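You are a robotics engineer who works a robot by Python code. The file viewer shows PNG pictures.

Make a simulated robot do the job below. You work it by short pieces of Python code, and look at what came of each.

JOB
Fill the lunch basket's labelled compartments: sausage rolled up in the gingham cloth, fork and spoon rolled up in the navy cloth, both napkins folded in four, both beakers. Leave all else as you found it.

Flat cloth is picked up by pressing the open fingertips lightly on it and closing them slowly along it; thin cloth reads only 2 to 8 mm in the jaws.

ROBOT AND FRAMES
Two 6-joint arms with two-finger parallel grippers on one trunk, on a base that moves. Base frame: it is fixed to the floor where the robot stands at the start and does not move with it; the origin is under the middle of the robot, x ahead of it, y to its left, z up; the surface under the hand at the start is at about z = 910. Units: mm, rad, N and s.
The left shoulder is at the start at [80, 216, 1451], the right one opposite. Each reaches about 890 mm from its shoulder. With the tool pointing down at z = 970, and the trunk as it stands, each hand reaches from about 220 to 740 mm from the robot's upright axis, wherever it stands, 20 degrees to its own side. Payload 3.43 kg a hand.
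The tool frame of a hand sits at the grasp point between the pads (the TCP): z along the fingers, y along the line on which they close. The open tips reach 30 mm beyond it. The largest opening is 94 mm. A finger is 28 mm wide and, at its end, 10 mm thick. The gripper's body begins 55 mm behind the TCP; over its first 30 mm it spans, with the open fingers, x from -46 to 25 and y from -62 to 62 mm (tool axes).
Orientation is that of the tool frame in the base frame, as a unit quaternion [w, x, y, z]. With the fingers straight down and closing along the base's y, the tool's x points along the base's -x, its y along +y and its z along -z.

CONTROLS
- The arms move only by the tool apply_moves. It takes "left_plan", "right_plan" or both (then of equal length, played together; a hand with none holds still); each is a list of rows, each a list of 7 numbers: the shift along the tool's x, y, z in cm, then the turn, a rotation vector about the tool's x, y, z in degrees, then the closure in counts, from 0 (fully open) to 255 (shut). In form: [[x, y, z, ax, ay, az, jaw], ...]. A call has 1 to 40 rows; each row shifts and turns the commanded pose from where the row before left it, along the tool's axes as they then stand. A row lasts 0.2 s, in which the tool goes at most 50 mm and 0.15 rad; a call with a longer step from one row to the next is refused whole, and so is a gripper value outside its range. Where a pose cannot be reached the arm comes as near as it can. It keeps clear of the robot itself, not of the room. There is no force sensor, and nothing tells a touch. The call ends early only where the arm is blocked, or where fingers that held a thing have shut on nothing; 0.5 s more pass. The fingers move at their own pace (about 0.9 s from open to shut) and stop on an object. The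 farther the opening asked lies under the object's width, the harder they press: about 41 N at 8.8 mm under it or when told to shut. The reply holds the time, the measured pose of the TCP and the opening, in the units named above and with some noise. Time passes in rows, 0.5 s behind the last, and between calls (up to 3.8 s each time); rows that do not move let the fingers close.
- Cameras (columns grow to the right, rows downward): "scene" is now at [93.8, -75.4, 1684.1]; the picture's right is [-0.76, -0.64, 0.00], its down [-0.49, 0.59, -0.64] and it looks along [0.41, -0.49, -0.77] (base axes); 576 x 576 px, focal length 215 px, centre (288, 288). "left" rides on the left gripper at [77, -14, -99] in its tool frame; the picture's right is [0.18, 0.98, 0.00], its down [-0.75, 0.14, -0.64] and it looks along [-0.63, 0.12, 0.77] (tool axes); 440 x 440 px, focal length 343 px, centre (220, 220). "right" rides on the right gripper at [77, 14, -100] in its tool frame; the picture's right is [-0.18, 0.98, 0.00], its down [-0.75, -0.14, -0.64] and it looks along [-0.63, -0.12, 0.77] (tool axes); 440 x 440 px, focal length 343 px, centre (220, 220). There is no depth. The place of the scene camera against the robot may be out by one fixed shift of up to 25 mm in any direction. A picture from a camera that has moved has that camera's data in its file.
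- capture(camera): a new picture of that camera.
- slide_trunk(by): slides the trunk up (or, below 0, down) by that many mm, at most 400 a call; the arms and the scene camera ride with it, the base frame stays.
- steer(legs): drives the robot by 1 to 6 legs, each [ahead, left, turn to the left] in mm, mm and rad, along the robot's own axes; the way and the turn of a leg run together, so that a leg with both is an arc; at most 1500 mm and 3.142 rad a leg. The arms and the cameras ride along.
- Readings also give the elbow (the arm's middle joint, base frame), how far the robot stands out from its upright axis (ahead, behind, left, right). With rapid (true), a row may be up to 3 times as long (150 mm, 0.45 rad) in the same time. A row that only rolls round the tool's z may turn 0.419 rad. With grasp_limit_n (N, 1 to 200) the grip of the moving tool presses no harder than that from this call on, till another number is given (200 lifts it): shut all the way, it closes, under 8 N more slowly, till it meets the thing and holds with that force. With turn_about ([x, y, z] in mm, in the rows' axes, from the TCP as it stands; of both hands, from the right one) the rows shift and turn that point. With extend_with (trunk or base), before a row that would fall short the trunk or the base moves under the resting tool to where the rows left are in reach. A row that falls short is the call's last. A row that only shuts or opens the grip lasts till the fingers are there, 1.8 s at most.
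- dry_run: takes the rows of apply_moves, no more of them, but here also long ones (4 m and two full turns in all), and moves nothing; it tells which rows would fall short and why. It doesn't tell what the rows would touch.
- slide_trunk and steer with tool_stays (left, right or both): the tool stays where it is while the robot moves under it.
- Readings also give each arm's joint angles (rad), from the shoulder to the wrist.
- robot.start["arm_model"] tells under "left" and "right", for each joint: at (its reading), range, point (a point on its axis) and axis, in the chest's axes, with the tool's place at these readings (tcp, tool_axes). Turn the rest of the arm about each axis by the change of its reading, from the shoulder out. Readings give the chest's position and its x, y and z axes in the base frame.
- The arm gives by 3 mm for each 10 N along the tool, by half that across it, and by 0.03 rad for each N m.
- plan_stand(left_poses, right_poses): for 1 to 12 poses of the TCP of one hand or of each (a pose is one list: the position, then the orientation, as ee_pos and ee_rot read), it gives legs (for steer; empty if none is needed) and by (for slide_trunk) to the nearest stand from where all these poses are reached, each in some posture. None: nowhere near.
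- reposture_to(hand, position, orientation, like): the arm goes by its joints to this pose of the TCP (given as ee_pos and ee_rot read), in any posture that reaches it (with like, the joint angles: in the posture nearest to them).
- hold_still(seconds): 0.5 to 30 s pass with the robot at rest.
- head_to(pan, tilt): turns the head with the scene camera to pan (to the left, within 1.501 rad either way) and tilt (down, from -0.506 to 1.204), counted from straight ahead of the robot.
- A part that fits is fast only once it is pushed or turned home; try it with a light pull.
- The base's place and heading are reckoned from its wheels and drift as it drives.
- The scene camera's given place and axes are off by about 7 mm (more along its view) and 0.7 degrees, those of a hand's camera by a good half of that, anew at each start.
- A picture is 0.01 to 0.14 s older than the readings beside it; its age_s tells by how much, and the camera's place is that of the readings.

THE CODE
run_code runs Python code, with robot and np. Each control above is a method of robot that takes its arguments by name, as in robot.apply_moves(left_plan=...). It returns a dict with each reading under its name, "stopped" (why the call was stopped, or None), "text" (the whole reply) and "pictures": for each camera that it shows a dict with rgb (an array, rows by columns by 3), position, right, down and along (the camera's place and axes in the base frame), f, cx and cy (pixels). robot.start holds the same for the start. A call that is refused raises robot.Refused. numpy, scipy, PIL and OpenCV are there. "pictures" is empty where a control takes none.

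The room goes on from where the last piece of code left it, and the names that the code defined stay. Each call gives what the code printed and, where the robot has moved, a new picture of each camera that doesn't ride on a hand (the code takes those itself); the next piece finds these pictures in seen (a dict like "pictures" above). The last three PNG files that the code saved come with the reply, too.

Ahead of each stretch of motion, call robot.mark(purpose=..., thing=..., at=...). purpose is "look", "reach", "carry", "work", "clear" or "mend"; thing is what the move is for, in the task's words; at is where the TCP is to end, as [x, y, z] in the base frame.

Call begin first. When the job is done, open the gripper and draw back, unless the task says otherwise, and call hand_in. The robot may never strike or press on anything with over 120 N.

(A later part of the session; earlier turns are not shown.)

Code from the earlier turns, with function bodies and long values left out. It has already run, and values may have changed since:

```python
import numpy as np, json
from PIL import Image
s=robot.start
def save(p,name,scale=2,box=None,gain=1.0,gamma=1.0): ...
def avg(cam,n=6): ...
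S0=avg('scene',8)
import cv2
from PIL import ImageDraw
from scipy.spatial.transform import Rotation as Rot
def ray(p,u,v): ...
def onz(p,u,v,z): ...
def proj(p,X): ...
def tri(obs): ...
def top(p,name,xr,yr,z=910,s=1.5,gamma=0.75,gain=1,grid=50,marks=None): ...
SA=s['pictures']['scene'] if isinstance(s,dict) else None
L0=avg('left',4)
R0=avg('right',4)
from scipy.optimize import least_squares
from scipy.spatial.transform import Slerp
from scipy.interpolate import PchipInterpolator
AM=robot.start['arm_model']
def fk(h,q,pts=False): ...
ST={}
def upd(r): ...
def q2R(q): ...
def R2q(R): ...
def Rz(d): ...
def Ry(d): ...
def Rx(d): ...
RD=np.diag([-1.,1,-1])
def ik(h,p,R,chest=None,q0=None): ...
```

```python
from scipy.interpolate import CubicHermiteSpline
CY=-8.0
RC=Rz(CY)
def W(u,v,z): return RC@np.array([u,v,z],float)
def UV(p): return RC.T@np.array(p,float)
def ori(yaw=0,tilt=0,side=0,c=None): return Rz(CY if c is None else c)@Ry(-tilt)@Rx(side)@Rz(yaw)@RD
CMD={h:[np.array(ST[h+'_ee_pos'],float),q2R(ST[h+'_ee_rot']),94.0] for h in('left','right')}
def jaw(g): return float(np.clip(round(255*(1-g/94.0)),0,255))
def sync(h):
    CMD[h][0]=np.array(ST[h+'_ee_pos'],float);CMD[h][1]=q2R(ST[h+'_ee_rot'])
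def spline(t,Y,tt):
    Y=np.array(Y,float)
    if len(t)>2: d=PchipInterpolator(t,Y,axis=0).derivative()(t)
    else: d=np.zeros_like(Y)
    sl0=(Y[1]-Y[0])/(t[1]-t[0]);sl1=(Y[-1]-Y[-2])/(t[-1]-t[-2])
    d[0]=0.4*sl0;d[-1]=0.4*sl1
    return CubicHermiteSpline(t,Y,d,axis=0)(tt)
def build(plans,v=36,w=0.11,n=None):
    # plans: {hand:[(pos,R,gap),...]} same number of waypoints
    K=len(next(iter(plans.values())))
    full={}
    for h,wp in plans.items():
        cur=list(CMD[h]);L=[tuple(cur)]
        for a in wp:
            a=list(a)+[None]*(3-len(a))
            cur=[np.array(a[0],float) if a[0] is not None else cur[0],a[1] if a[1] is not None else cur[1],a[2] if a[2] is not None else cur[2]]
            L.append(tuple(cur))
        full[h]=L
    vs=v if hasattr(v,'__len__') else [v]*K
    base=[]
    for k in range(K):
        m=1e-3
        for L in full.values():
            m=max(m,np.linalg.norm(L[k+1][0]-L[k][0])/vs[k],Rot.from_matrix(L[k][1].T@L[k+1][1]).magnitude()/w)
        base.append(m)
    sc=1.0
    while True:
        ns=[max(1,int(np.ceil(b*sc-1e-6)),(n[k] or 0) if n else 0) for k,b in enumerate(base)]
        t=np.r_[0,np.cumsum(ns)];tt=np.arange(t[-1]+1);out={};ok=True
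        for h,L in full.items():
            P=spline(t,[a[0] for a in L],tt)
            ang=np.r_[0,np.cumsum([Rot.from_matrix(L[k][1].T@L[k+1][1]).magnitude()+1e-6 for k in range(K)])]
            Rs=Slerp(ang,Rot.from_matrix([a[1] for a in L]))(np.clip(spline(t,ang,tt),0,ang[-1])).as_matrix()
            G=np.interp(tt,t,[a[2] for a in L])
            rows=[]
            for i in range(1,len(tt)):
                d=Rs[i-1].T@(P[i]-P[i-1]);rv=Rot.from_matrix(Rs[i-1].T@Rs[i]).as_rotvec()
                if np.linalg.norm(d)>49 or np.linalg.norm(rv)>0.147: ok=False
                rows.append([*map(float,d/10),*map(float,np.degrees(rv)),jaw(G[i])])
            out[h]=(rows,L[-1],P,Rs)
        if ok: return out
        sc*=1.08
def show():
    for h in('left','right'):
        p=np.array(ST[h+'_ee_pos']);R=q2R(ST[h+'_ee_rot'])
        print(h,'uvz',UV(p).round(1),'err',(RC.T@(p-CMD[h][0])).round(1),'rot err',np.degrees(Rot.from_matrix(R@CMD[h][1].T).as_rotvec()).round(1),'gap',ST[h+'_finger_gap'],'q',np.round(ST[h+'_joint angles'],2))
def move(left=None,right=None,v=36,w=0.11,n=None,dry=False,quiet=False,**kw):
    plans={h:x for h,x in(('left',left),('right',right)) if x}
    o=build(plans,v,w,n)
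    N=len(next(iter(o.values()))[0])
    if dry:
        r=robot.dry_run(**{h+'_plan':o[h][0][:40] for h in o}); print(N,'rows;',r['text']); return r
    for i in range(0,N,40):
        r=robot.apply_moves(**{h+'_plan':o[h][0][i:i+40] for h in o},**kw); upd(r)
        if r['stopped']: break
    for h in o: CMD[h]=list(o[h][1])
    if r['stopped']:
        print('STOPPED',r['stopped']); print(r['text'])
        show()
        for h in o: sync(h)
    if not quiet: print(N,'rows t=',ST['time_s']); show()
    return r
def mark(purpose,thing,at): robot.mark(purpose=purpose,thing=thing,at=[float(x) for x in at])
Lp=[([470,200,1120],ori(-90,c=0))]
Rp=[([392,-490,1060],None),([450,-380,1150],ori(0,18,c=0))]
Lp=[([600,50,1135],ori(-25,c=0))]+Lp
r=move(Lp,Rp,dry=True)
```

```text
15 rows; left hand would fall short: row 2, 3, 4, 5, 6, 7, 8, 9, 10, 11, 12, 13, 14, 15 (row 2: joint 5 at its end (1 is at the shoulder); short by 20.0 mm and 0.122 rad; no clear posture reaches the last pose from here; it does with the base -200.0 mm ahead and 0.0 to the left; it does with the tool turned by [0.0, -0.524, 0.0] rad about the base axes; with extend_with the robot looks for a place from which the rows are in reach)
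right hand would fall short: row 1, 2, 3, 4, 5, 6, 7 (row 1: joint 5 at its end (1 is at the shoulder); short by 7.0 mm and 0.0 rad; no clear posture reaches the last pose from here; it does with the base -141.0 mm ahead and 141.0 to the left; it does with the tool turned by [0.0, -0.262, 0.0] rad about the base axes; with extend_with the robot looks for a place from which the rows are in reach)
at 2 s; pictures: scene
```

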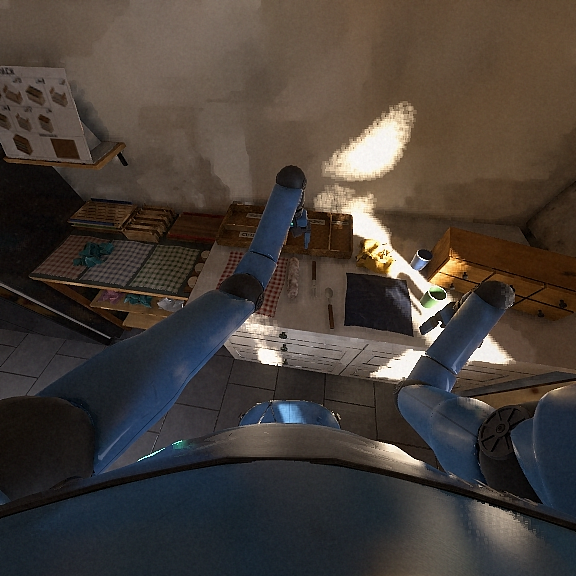

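```python
def check(left=None,right=None,v=36,w=0.11,n=None,chest=None,verbose=True,q0=None):
    plans={h:x for h,x in(('left',left),('right',right)) if x}
    o=build(plans,v,w,n);good=True
    for h in o:
        q=None if q0 is None else q0[h];Q=[];E=[];EL=[]
        for p,R in zip(o[h][2],o[h][3]):
            q,e,el=ik(h,p,R,chest,q);Q.append(q);E.append(e);EL.append(el)
        Q=np.array(Q);E=np.array(E)
        bad=np.where(E>1.5)[0]
        good&=len(bad)==0
        if verbose: print(h,len(Q)-1,'rows; bad',bad,E[bad].round(0),'qmin',Q.min(0).round(2),'qmax',Q.max(0).round(2),'maxstep',np.abs(np.diff(Q,axis=0)).max().round(2),'elbow zmin',round(min(e[2] for e in EL)))
    return good
for zc in(1451,1508):
  print(zc)
  for z in(940,1000,1050,1100,1150,1200,1250):
    o=[]
    for x in(250,300,350,400,450,500,550,600,650):
        best=None
        for t in range(-40,70,4):
            q,e,el=ik('left',[x,130,z],ori(-90,t,c=0),chest=[0,0,zc,0])
            if e<0.5 and q[5]>-1.99: best=t;break
        o.append(f'{x}:{best}')
    print(z,o)
```

```text
1451
940 ['250:-8', '300:-8', '350:-4', '400:-4', '450:-8', '500:-12', '550:-32', '600:-20', '650:-8']
1000 ['250:4', '300:4', '350:8', '400:8', '450:4', '500:4', '550:-4', '600:-28', '650:-16']
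1050 ['250:44', '300:16', '350:16', '400:16', '450:16', '500:12', '550:8', '600:0', '650:-20']
1100 ['250:64', '300:64', '350:56', '400:24', '450:24', '500:20', '550:20', '600:12', '650:-24']
1150 ['250:None', '300:None', '350:None', '400:68', '450:32', '500:32', '550:28', '600:24', '650:16']
1200 ['250:None', '300:None', '350:None', '400:None', '450:40', '500:40', '550:36', '600:32', '650:24']
1250 ['250:None', '300:None', '350:None', '400:None', '450:None', '500:48', '550:44', '600:40', '650:32']
1508
940 ['250:-20', '300:-20', '350:-20', '400:-20', '450:-28', '500:-36', '550:-24', '600:-12', '650:0']
1000 ['250:-8', '300:-4', '350:-4', '400:-4', '450:-8', '500:-12', '550:-32', '600:-20', '650:-8']
1050 ['250:0', '300:4', '350:4', '400:4', '450:4', '500:0', '550:-4', '600:-28', '650:-16']
1100 ['250:40', '300:12', '350:16', '400:16', '450:12', '500:12', '550:8', '600:0', '650:-20']
1150 ['250:60', '300:60', '350:24', '400:24', '450:24', '500:20', '550:16', '600:12', '650:-24']
1200 ['250:None', '300:None', '350:None', '400:64', '450:32', '500:28', '550:24', '600:20', '650:-28']
1250 ['250:None', '300:None', '350:None', '400:None', '450:40', '500:36', '550:36', '600:28', '650:24']
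at 2 s; pictures: none, as the robot has not moved
```

```python
mark("reach","sausage",[450,-380,1160])
r=robot.slide_trunk(by=55);upd(r);print(r['stopped'],ST['chest position'],ST['left_ee_pos'],ST['right_ee_pos'])
for h in CMD: sync(h)
Lp=[([620,50,1160],ori(-25,12,c=0)),([470,200,1080],ori(-90,14,c=0))]
Rp=[([400,-485,1085],ori(0,10,c=0)),([460,-380,1160],ori(0,25,c=0))]
if check(Lp,Rp):
    r=move(Lp,Rp)
    R1=avg('right',4);L1=avg('left',4);S1=avg('scene',6)
    save(R1,'a.png',2.5);save(L1,'b.png',2.5,gamma=.8);save(S1,'c.png',5,box=(200,180,460,380),gamma=0.7)
```

```text
None [0.6, -0.2, 1506.1] [648.7, -3.9, 1192.5] [391.6, -497.8, 1054.0]
left 16 rows; bad [] [] qmin [-0.37  0.04  0.    1.1  -0.07 -1.98 -1.53] qmax [-0.05  0.88  0.    2.08 -0.   -1.87  0.37] maxstep 0.15 elbow zmin 1145
right 16 rows; bad [] [] qmin [ 0.51  0.13  0.    1.78 -0.   -2.   -0.74] qmax [ 0.76  0.22  0.    2.21  0.23 -1.95 -0.39] maxstep 0.04 elbow zmin 1151
16 rows t= 6.4
left uvz [ 437.1  263.8 1081.1] err [-0.5  0.3  1.1] rot err [-0.1 -0.1  0.1] gap 94.0 q [-0.04  0.04  0.    2.09 -0.01 -1.88 -1.53]
right uvz [ 508.1 -311.8 1161.3] err [-0.3  0.5  1.3] rot err [-0.2 -0.3 -0. ] gap 94.0 q [ 0.51  0.12  0.    2.22  0.22 -1.94 -0.39]
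at 6 s; pictures: scene, a.png, b.png, c.png
```

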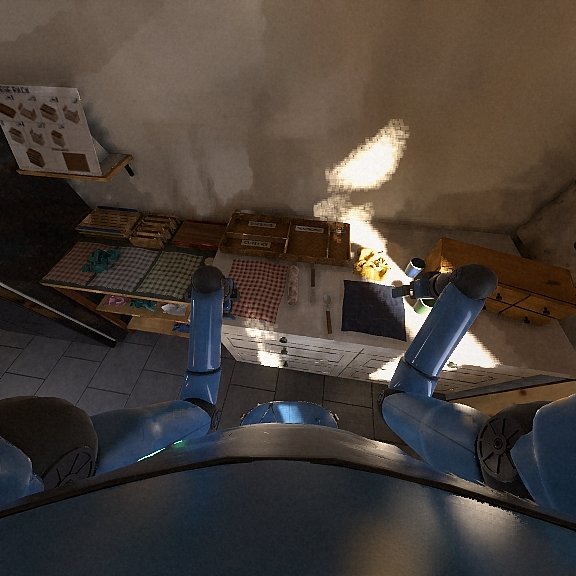

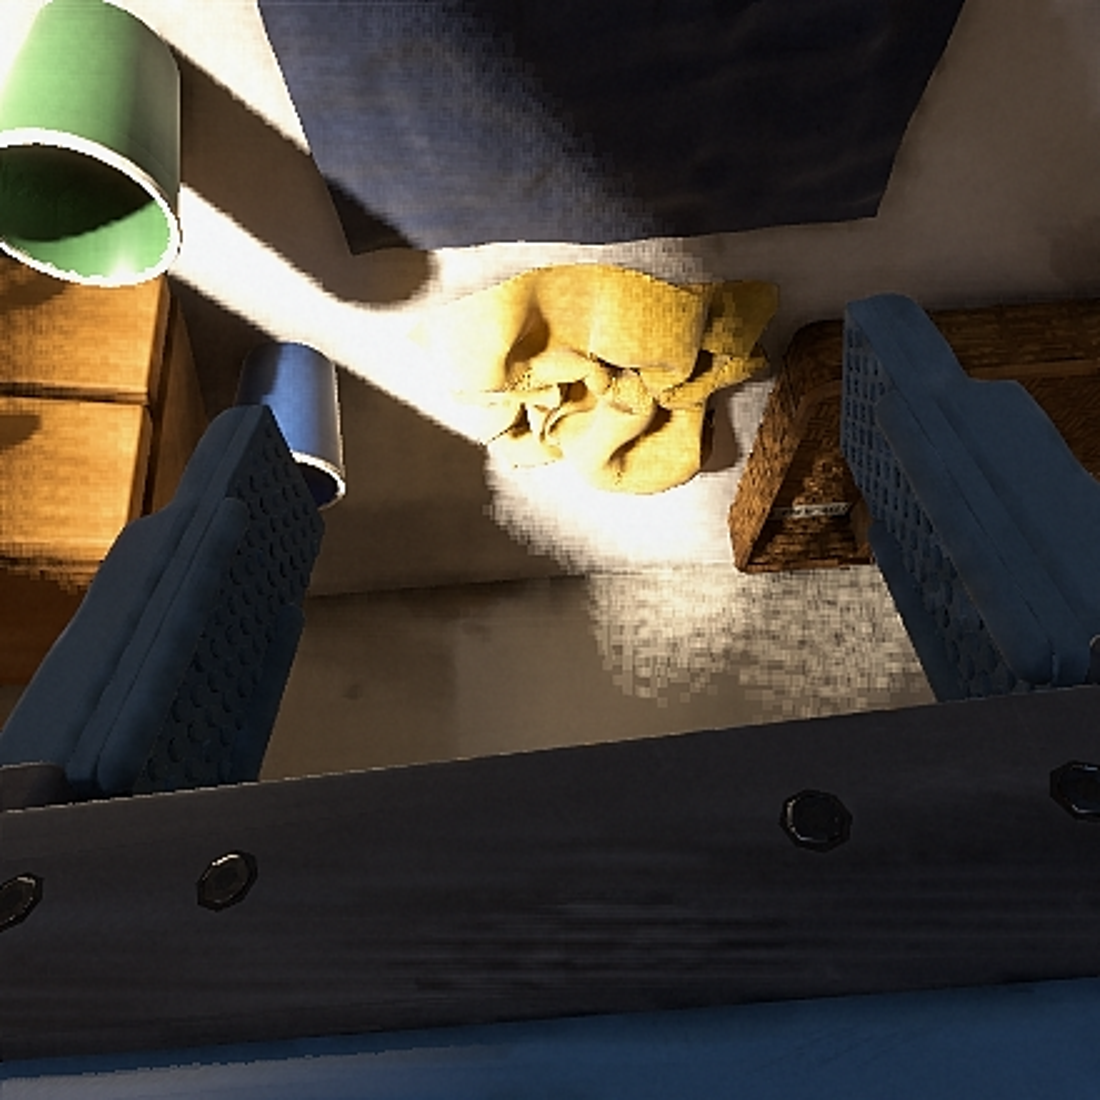

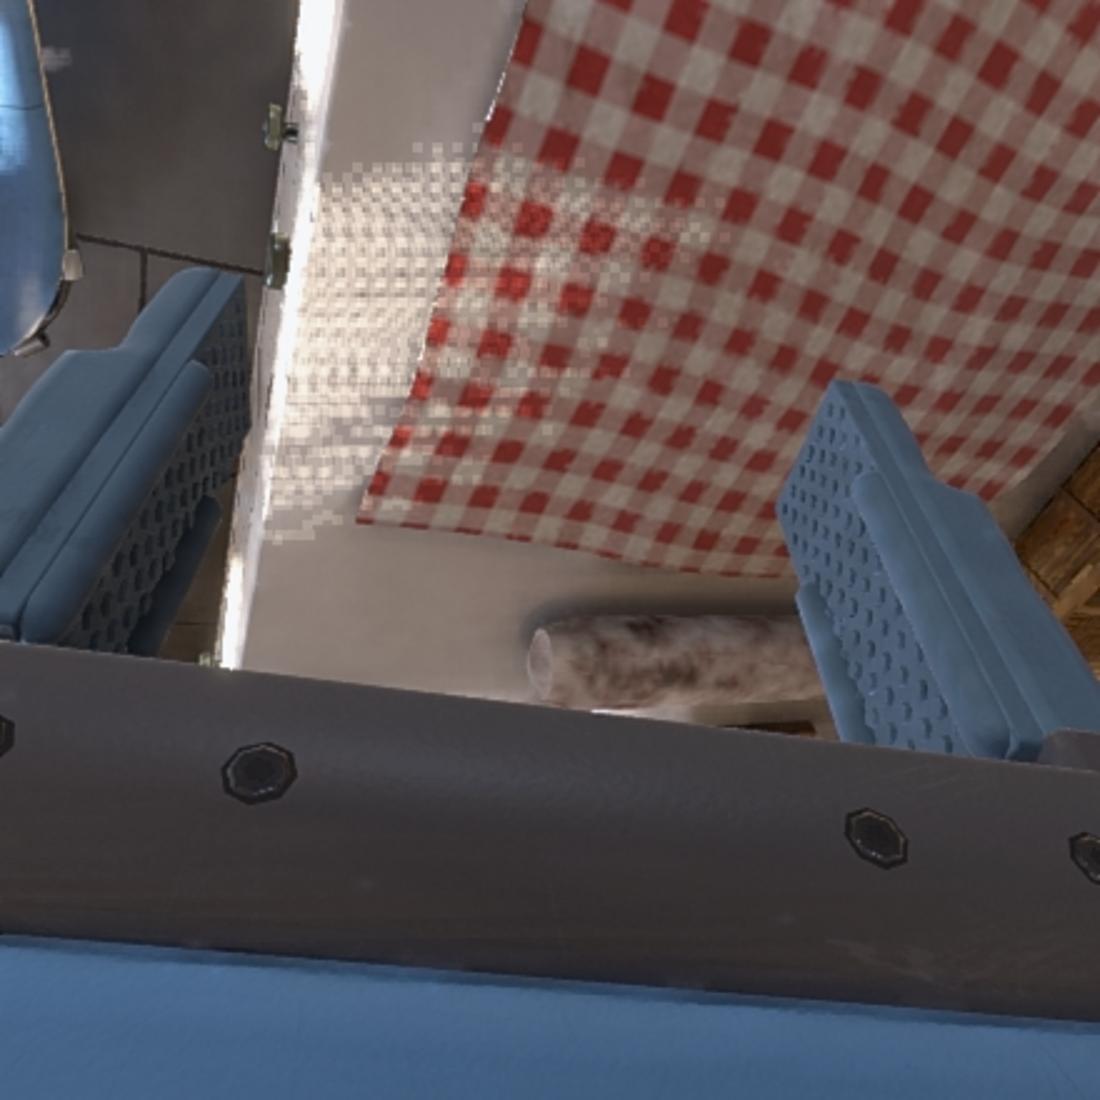

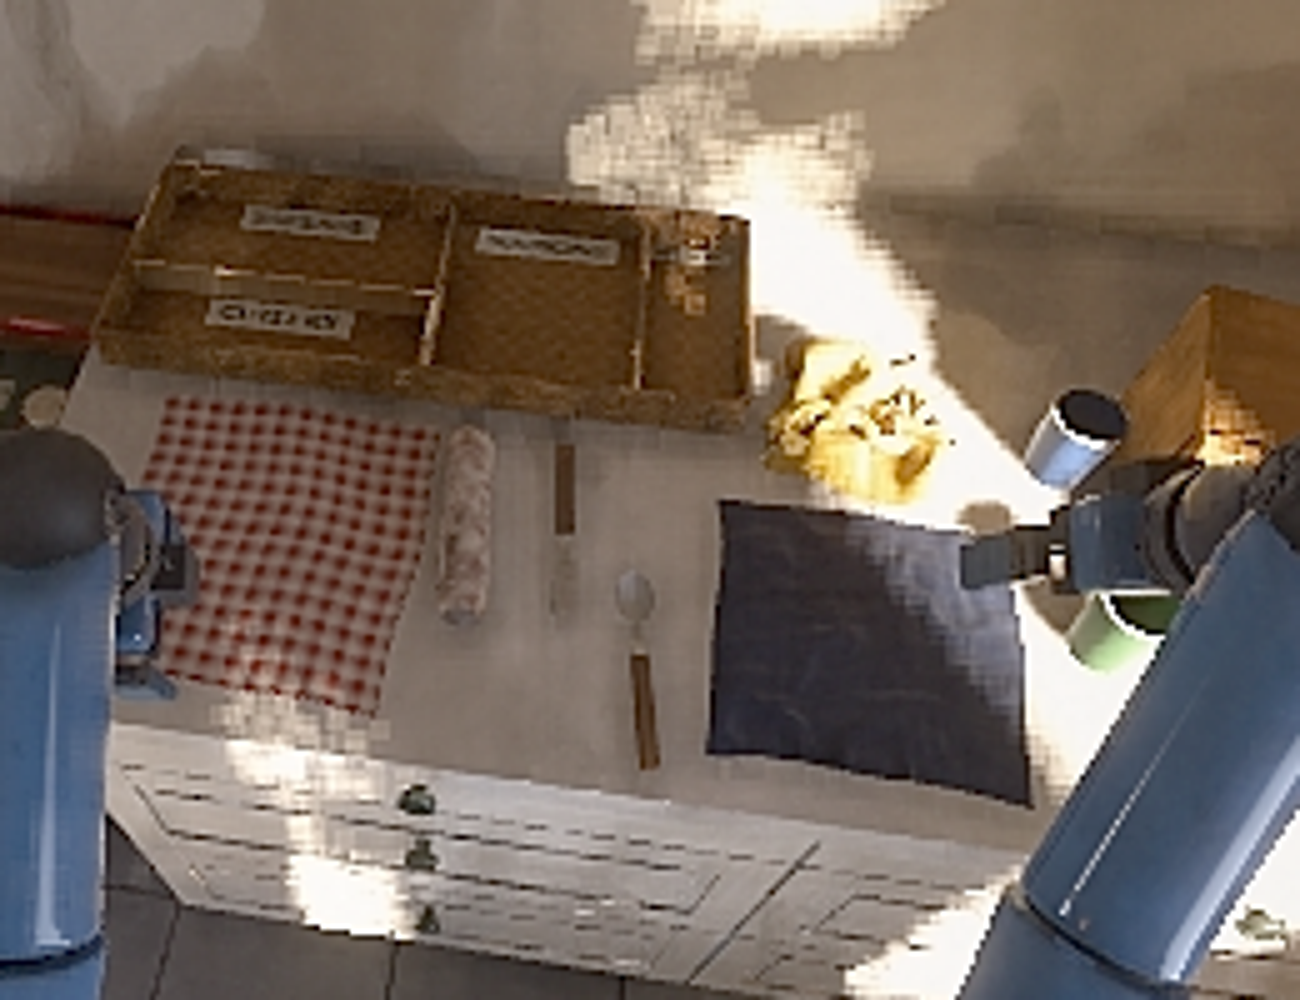

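```python
R1=avg('right',10)
save(R1,'a.png',7,box=(150,85,330,215),gamma=1.6)
def topu(p,name,ur,vr,z=910,s=1.5,gamma=0.75,gain=1,grid=50,marks=None):
    q=dict(p)
    for k in('position','right','down','along'): q[k]=RC.T@np.array(p[k])
    return top(q,name,ur,vr,z,s,gamma,gain,grid,marks)
topu(S1,'b.png',(380,1120),(-720,520),s=1.2)
topu(L1,'c.png',(380,820),(0,420),s=2.2)
```

```text
at 6 s; pictures: a.png, b.png, c.png
```

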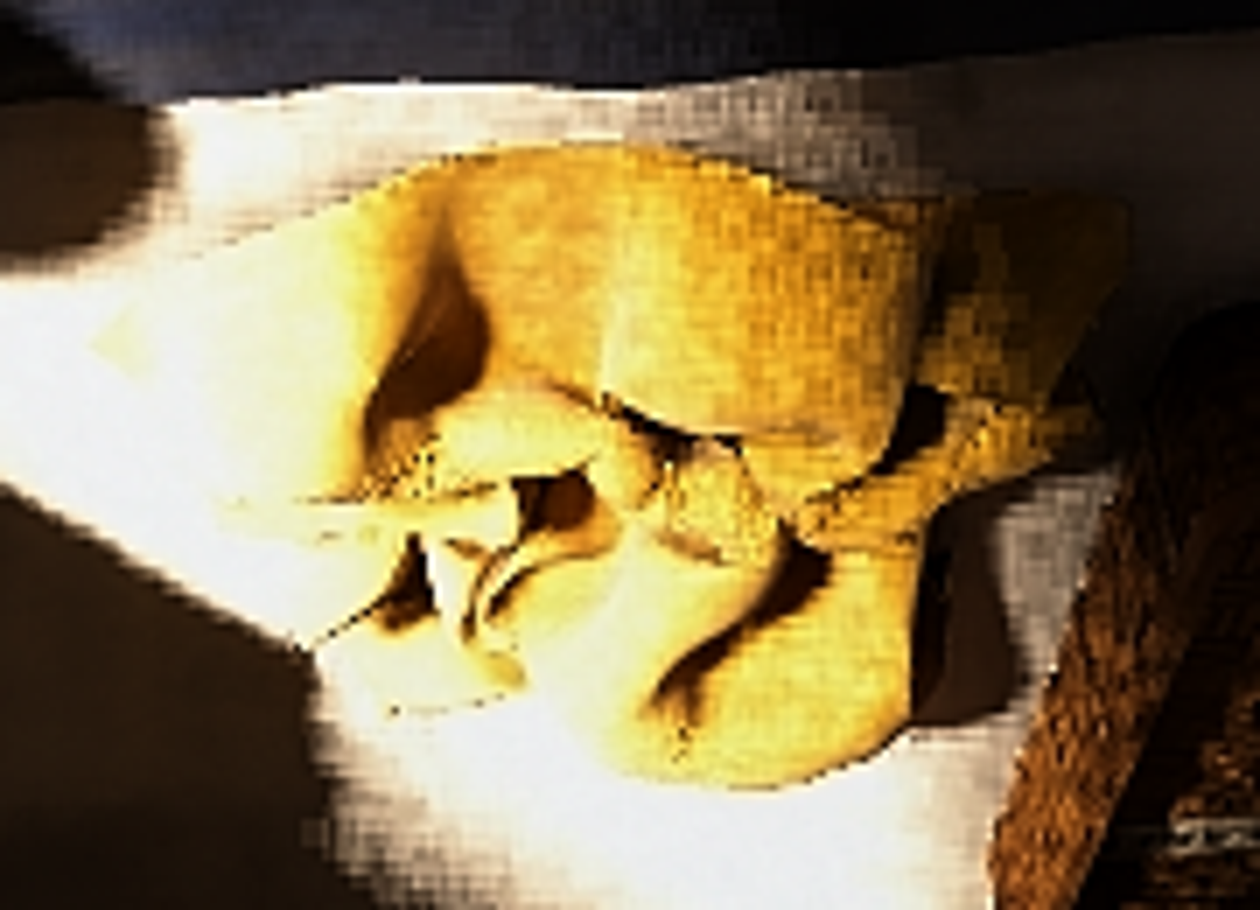

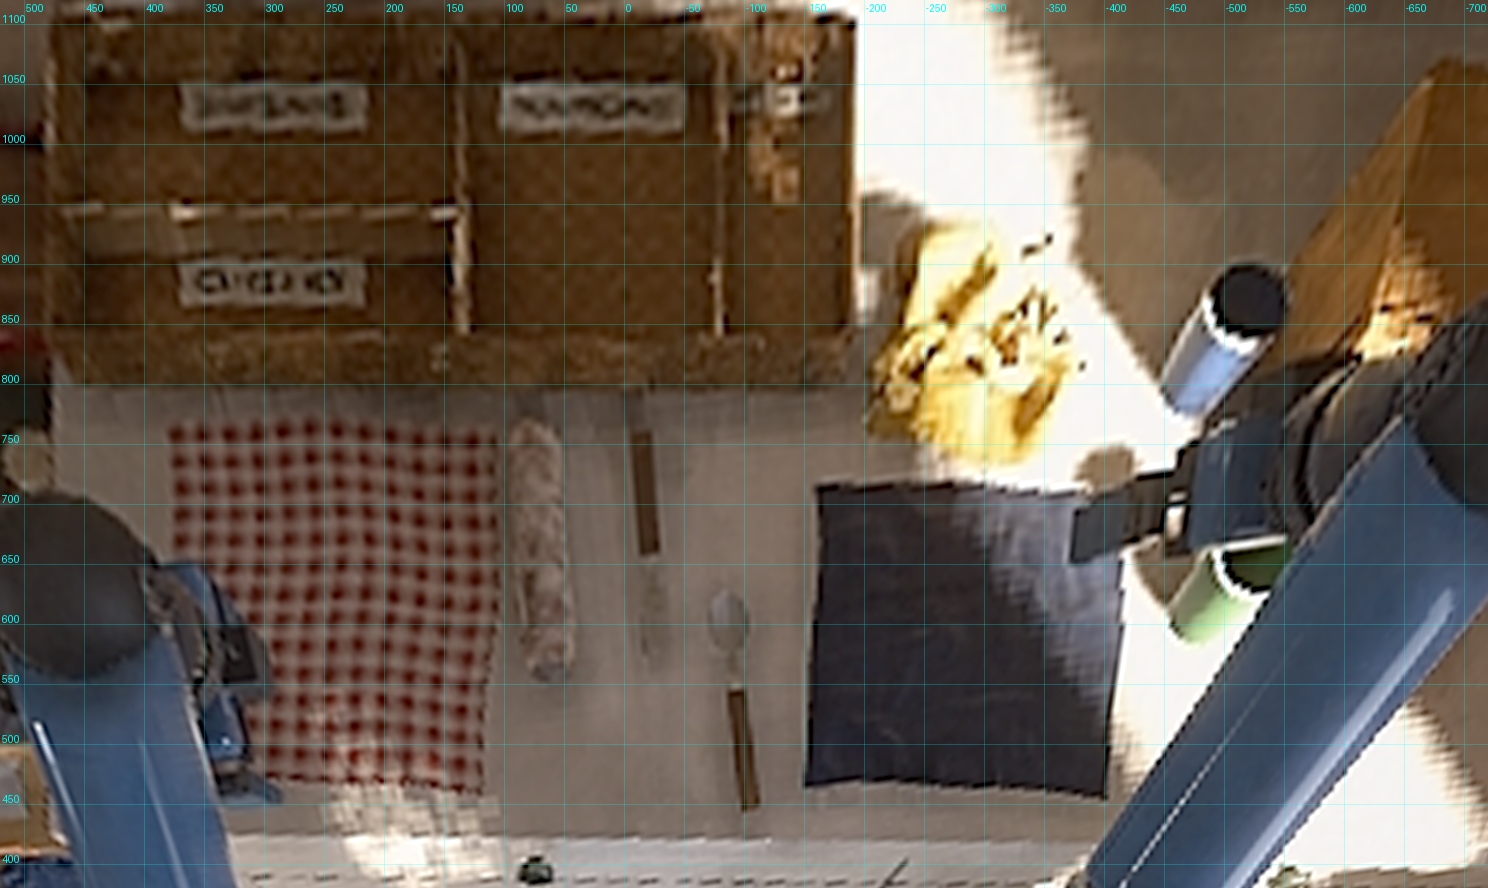

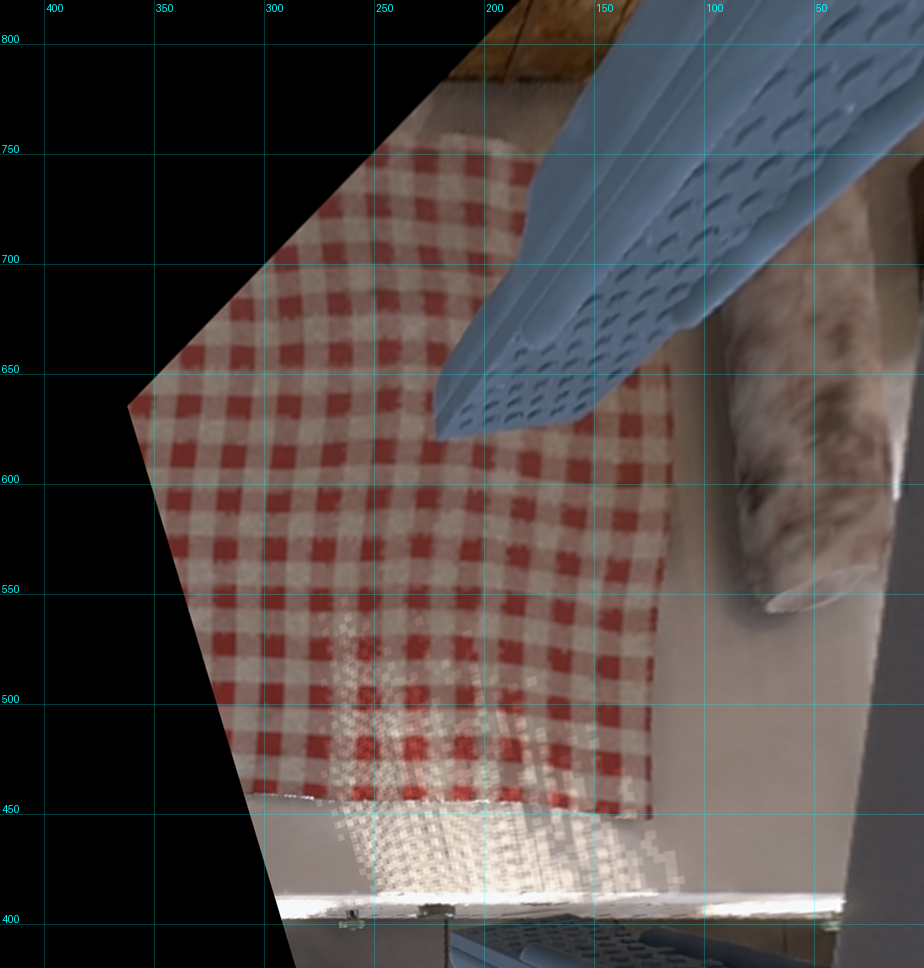

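```python
for z in(0,100,200,300):
    print(z,'base front L1',onz(L1,62/2.5,150/2.5,z).round(),onz(L1,80/2.5,265/2.5,z).round(),' scene',onz(S1,290,401,z).round(),' cab foot',UV(onz(S1,278,366,z)).round())
print('knob',[UV(onz(L1,265/2.5,128/2.5,z)).round() for z in (850,750,650)])
# match gingham features L0/L1 by correlation over heights
def rect(p,ur,vr,z,s=1.5):
    return topu(p,'/tmp/t.png',ur,vr,z,s,1,1,0).astype(np.float32)
for z in range(896,926,4):
    A=rect(L0,(630,700),(230,290),z,3);B=rect(L1,(630,700),(230,290),z,3)
    a=A[...,1]/(A[...,0]+1);b=B[...,1]/(B[...,0]+1)
    m=cv2.matchTemplate(a,b[27:-27,27:-27],cv2.TM_CCOEFF_NORMED);_,mx,_,loc=cv2.minMaxLoc(m)
    print(z,round(mx,2),(np.array(loc)-27)/3)
topu(R1,'a.png',(560,1000),(-620,-120),s=2,gamma=1)
topu(L0,'b.png',(560,1000),(-100,420),s=2,gamma=.8)
topu(R0,'c.png',(380,700),(-620,-220),s=2,gamma=.8)
```

```text
0 base front L1 [ 196. -114.    0.] [ 195. -255.    0.]  scene [268. -14.   0.]  cab foot [493. 148.   0.]
100 base front L1 [216. -80. 100.] [ 216. -210.  100.]  scene [259. -13. 100.]  cab foot [471. 140. 100.]
200 base front L1 [236. -47. 200.] [ 236. -164.  200.]  scene [250. -13. 200.]  cab foot [449. 132. 200.]
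300 base front L1 [256. -14. 300.] [ 256. -119.  300.]  scene [242. -12. 300.]  cab foot [427. 125. 300.]
knob [array([400., 242., 850.]), array([403., 214., 750.]), array([407., 185., 650.])]
896 0.8 [-6.66666667  9.        ]
900 0.99 [-3.33333333  9.        ]
904 0.99 [0. 6.]
908 0.99 [3.66666667 3.        ]
912 0.99 [7. 0.]
916 0.92 [ 9. -3.]
920 0.94 [-7.33333333 -4.33333333]
924 0.76 [-4. -7.]
at 6 s; pictures: a.png, b.png, c.png
```

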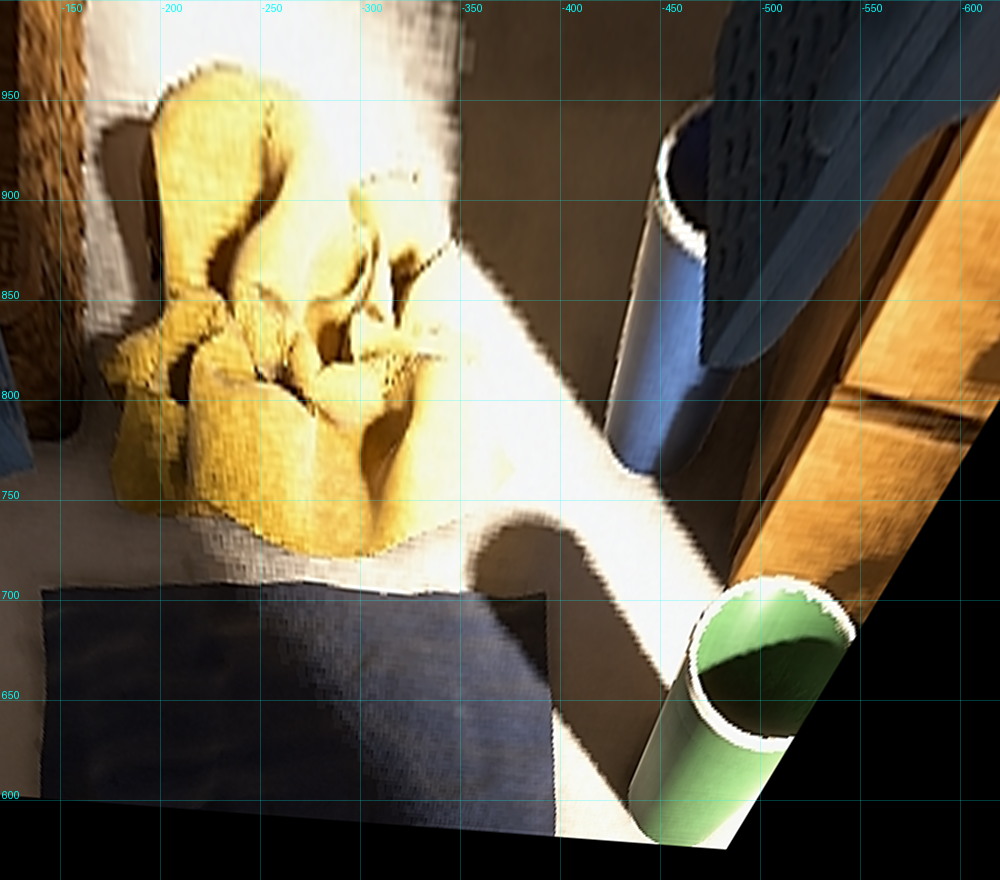

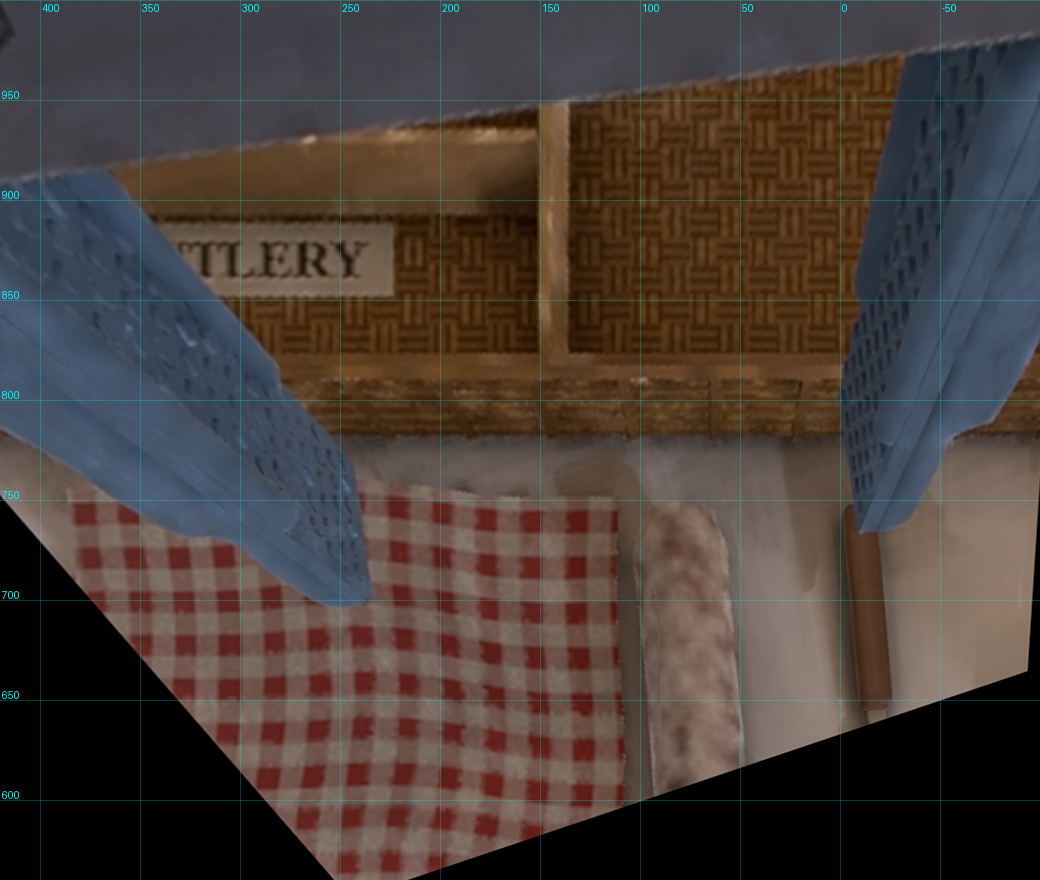

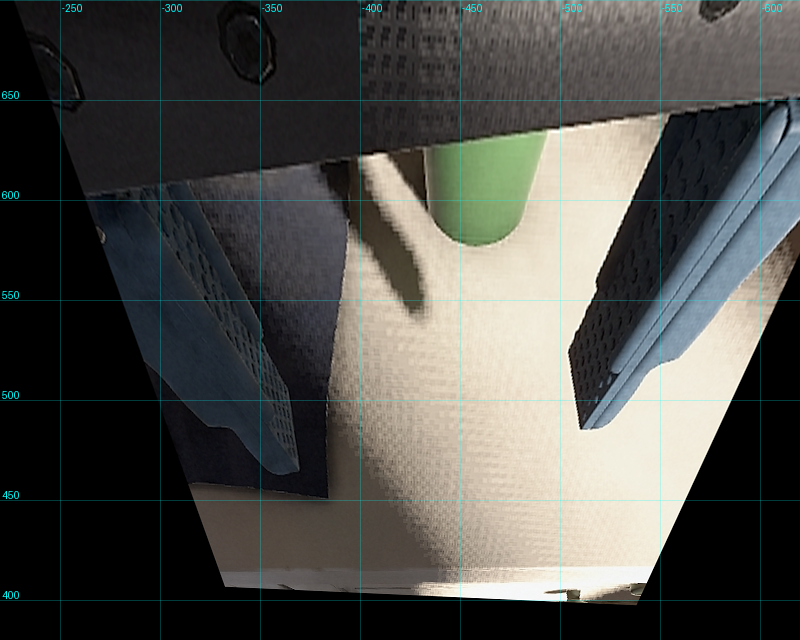

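```python
def drive(u,v,hd=CY,**kw):
    x,y,th=ST['robot x, y, heading'];T=W(u,v,0)[:2]-[x,y];dth=np.radians(hd)-th
    a=-(th+dth/2);d=np.array([[np.cos(a),-np.sin(a)],[np.sin(a),np.cos(a)]])@T/np.sinc(dth/2/np.pi)
    r=robot.steer(legs=[[float(d[0]),float(d[1]),float(dth)]],**kw);upd(r)
    for h in CMD: sync(h)
    x,y,th=ST['robot x, y, heading'];print('stopped',r['stopped'],'base uv',UV([x,y,0]).round(1),np.degrees(th).round(2),'chest',ST['chest position']);return r
mark("reach","sausage",W(600,-125,1160))
r=drive(140,255);show()
S2=avg('scene',6);L2=avg('left',4);R2=avg('right',4)
save(S2,'a.png',4,box=(170,200,470,440),gamma=0.7)
topu(S2,'b.png',(380,1120),(-520,520),s=1.2)
topu(L2,'c.png',(400,900),(-50,450),s=2)
```

```text
stopped None base uv [141.5 263.6   0. ] -8.25 chest [179.0, 238.4, 1506.1]
left uvz [ 614.3  457.7 1080.6] err [0. 0. 0.] rot err [0. 0. 0.] gap 94.0 q [-0.04  0.04  0.    2.09 -0.01 -1.88 -1.52]
right uvz [ 601.  -122.  1160.8] err [0. 0. 0.] rot err [0. 0. 0.] gap 94.0 q [ 0.51  0.13  0.    2.22  0.22 -1.95 -0.39]
at 9 s; pictures: scene, a.png, b.png, c.png
```

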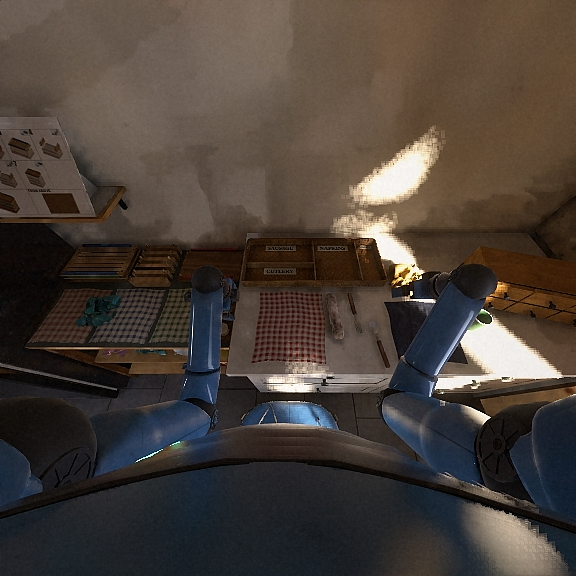

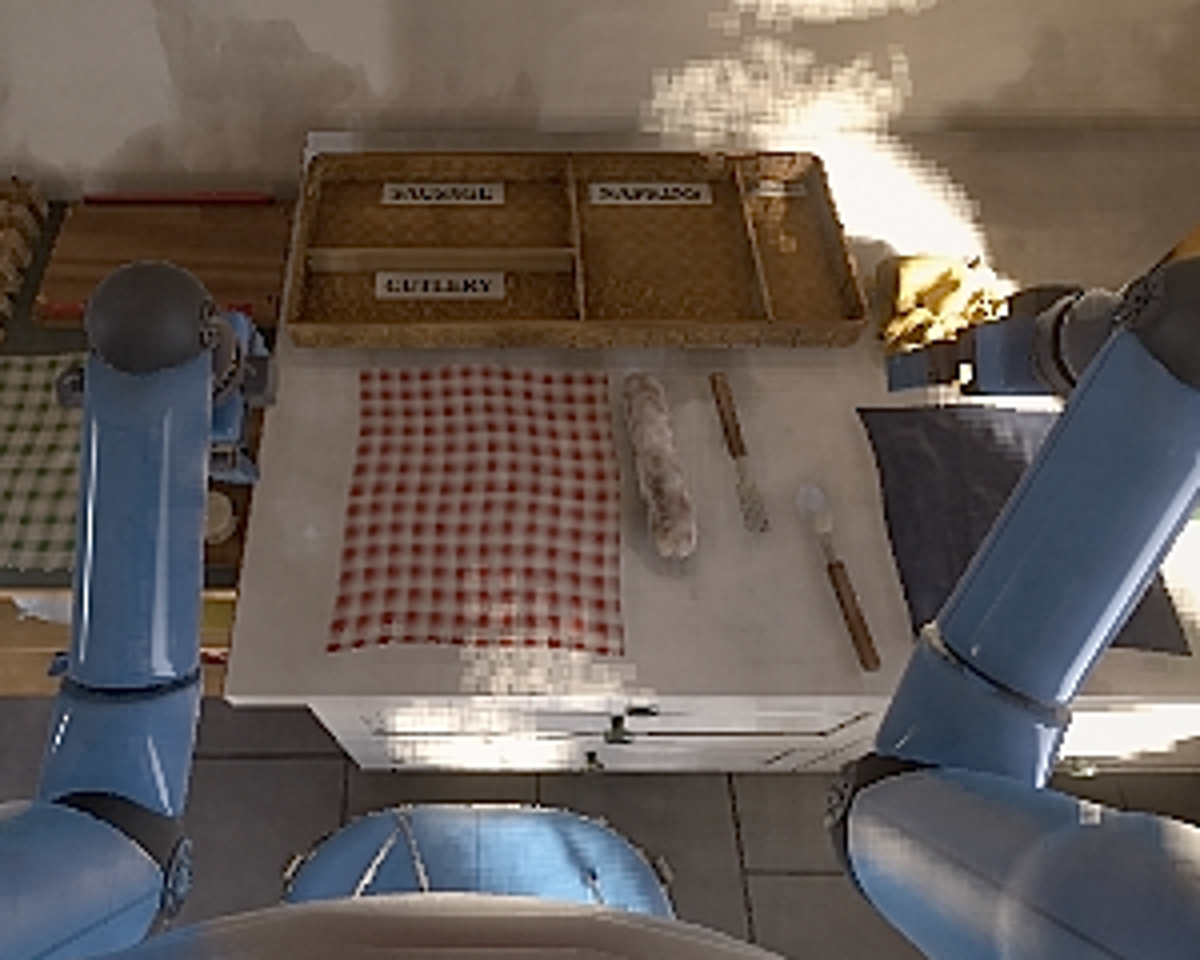

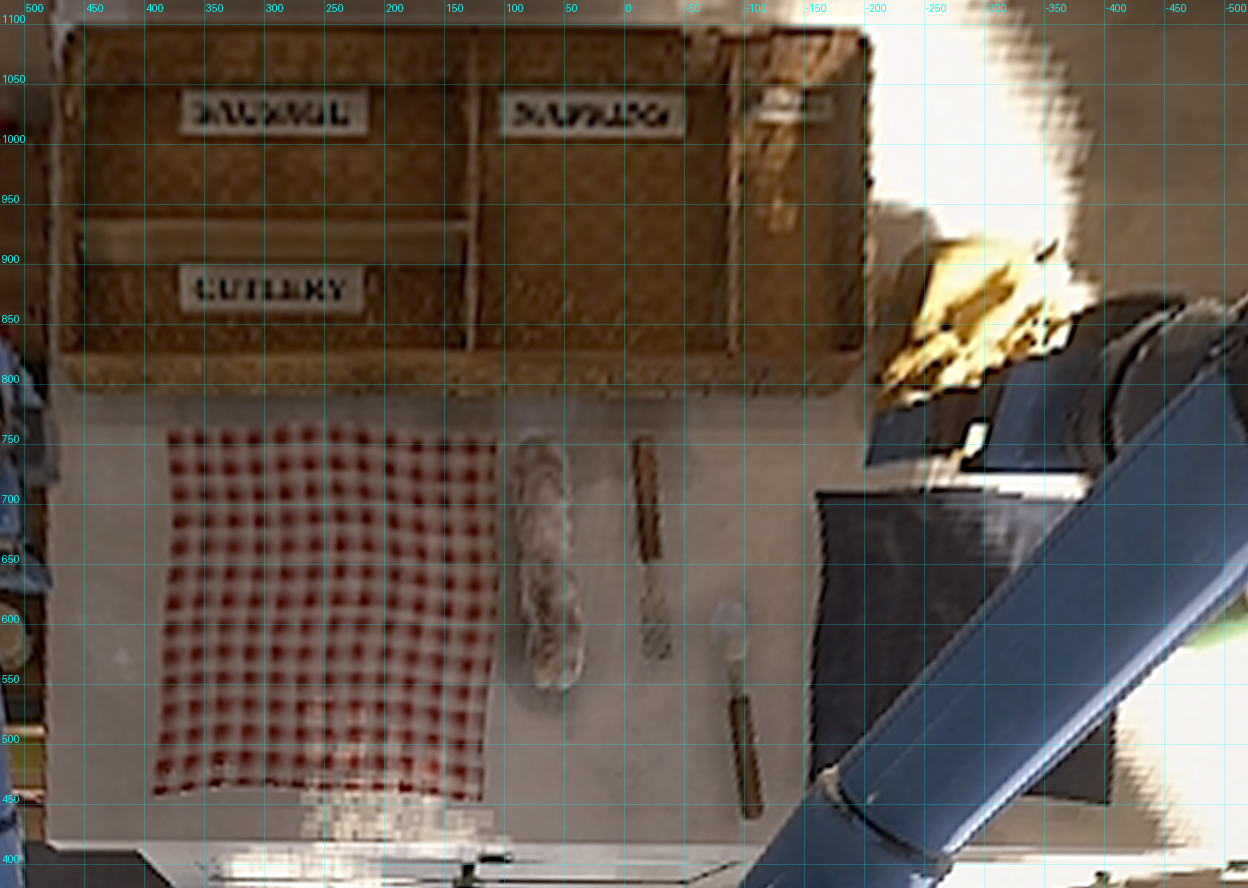

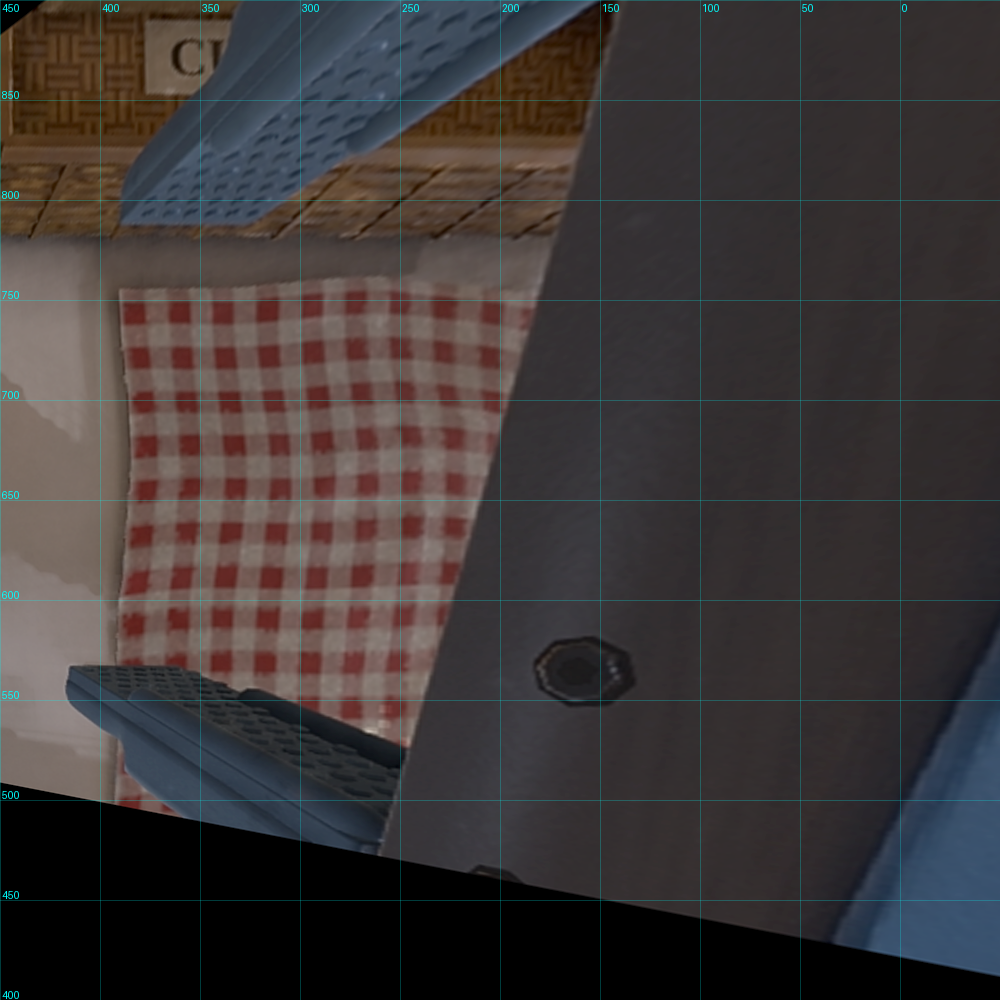

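```python
Rp=[(W(605,10,1105),ori(2,15),80),(W(625,72,1025),ori(3.5,0),66)]
mark("reach","sausage",W(638,74,950))
if check(None,Rp):
    r=move(None,Rp)
    R3=avg('right',4);save(R3,'a.png',2.2,gamma=.8)
    topu(R3,'b.png',(540,820),(-60,200),z=930,s=3,grid=20)
```

```text
right 7 rows; bad [] [] qmin [-0.07  0.05  0.    1.77 -0.   -1.95 -0.38] qmax [ 0.51  0.16  0.    2.23  0.22 -1.93  0.01] maxstep 0.16 elbow zmin 1146
7 rows t= 10.8
left uvz [ 613.7  456.3 1081.1] err [-0.6 -1.4  0.5] rot err [ 0.2 -0.   0. ] gap 94.0 q [-0.04  0.04  0.    2.09 -0.01 -1.88 -1.52]
right uvz [ 623.7   71.  1025.3] err [-1.3 -1.   0.3] rot err [ 0.   0.2 -0.1] gap 65.9 q [-0.08  0.16  0.    1.77  0.   -1.93  0.01]
at 11 s; pictures: scene, a.png, b.png
```

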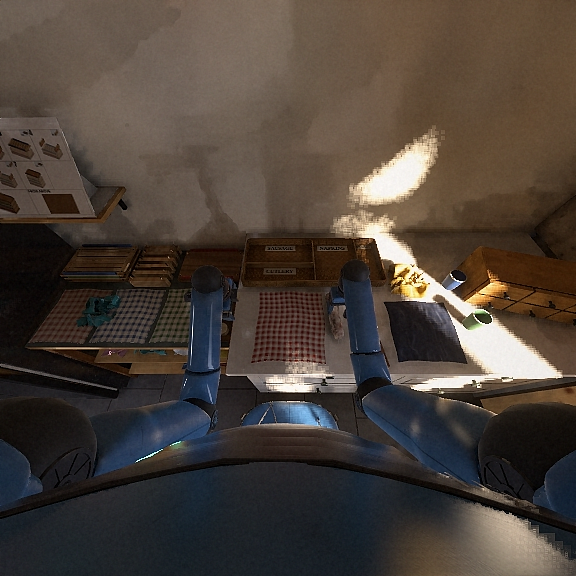

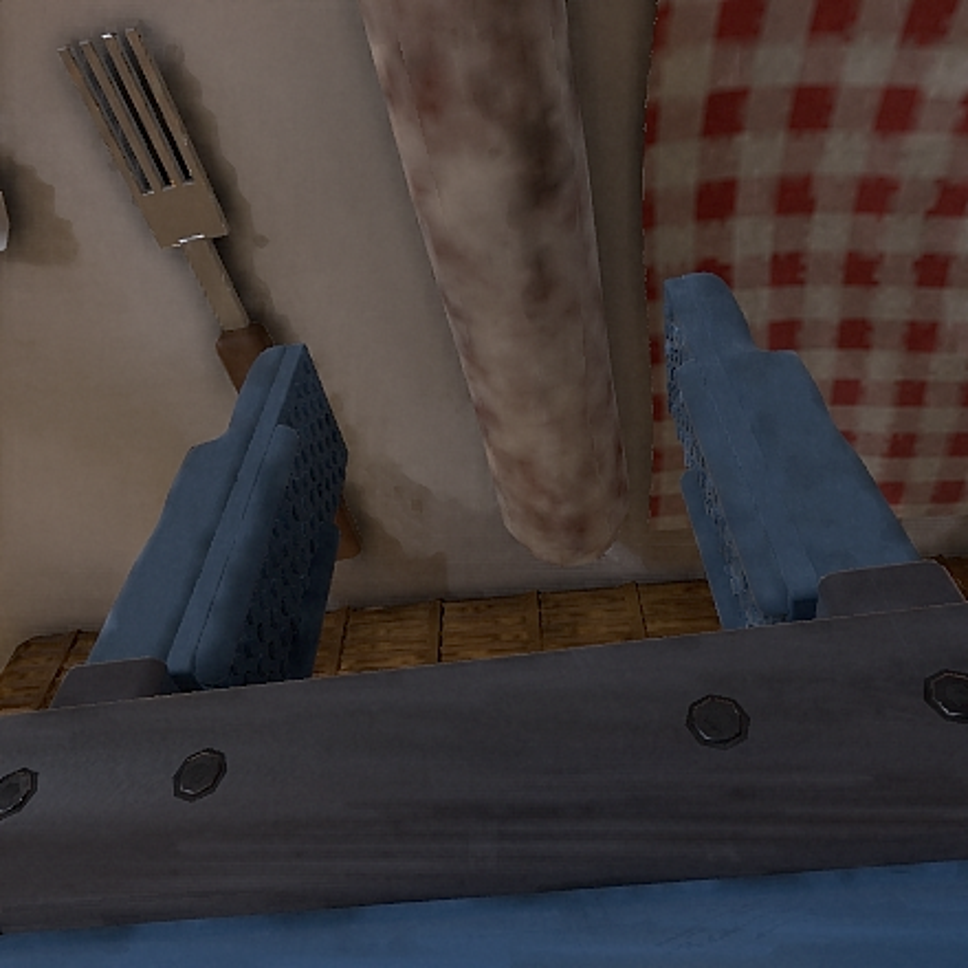

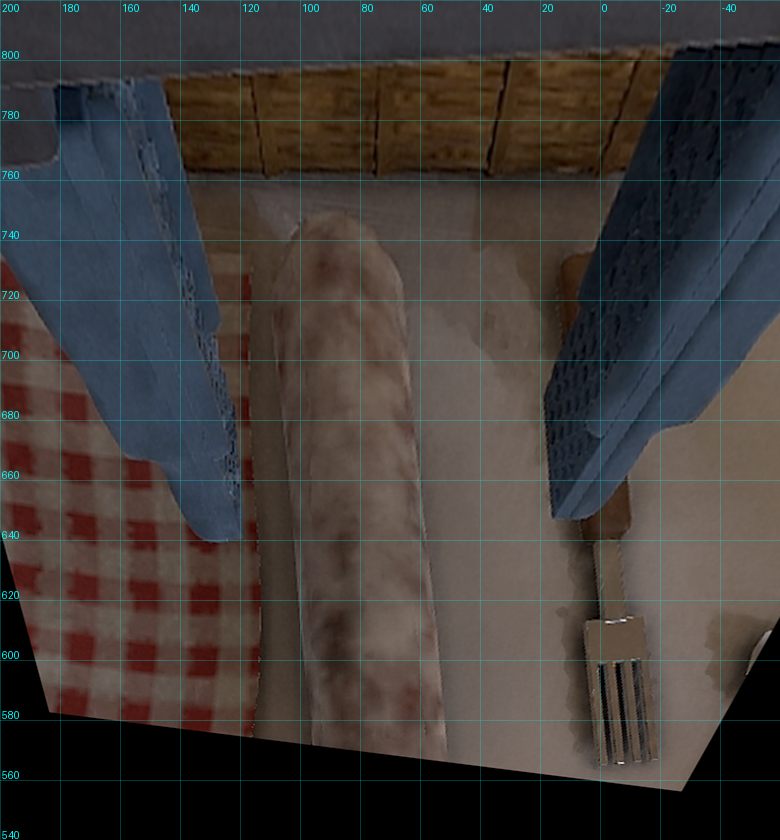

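```python
Rp=[(W(638,79,990),ori(5.3,0),62),(W(640,79,950),None,62)]
r=move(None,Rp,v=[30,20])
r=move(None,[(None,None,30)],n=[1],grasp_limit_n=12)
R4=avg('right',2);save(R4,'a.png',2,gamma=.8)
```

```text
5 rows t= 12.1
left uvz [ 613.7  456.3 1081. ] err [-0.6 -1.4  0.4] rot err [ 0.2 -0.   0. ] gap 94.0 q [-0.04  0.04  0.    2.09 -0.01 -1.88 -1.52]
right uvz [639.2  77.6 950. ] err [-0.8 -1.4  0. ] rot err [-0.  -0.2 -0. ] gap 62.2 q [-0.09  0.17  0.    1.51  0.   -1.68 -0.01]
1 rows t= 14.5
left uvz [ 613.5  456.2 1081.2] err [-0.8 -1.5  0.6] rot err [ 0.2 -0.   0. ] gap 94.0 q [-0.04  0.04  0.    2.09 -0.01 -1.88 -1.52]
right uvz [639.1  78.3 950. ] err [-0.9 -0.7  0. ] rot err [-0.  -0.1 -0. ] gap 44.8 q [-0.09  0.17  0.    1.51  0.   -1.68 -0.01]
at 15 s; pictures: scene, a.png
```

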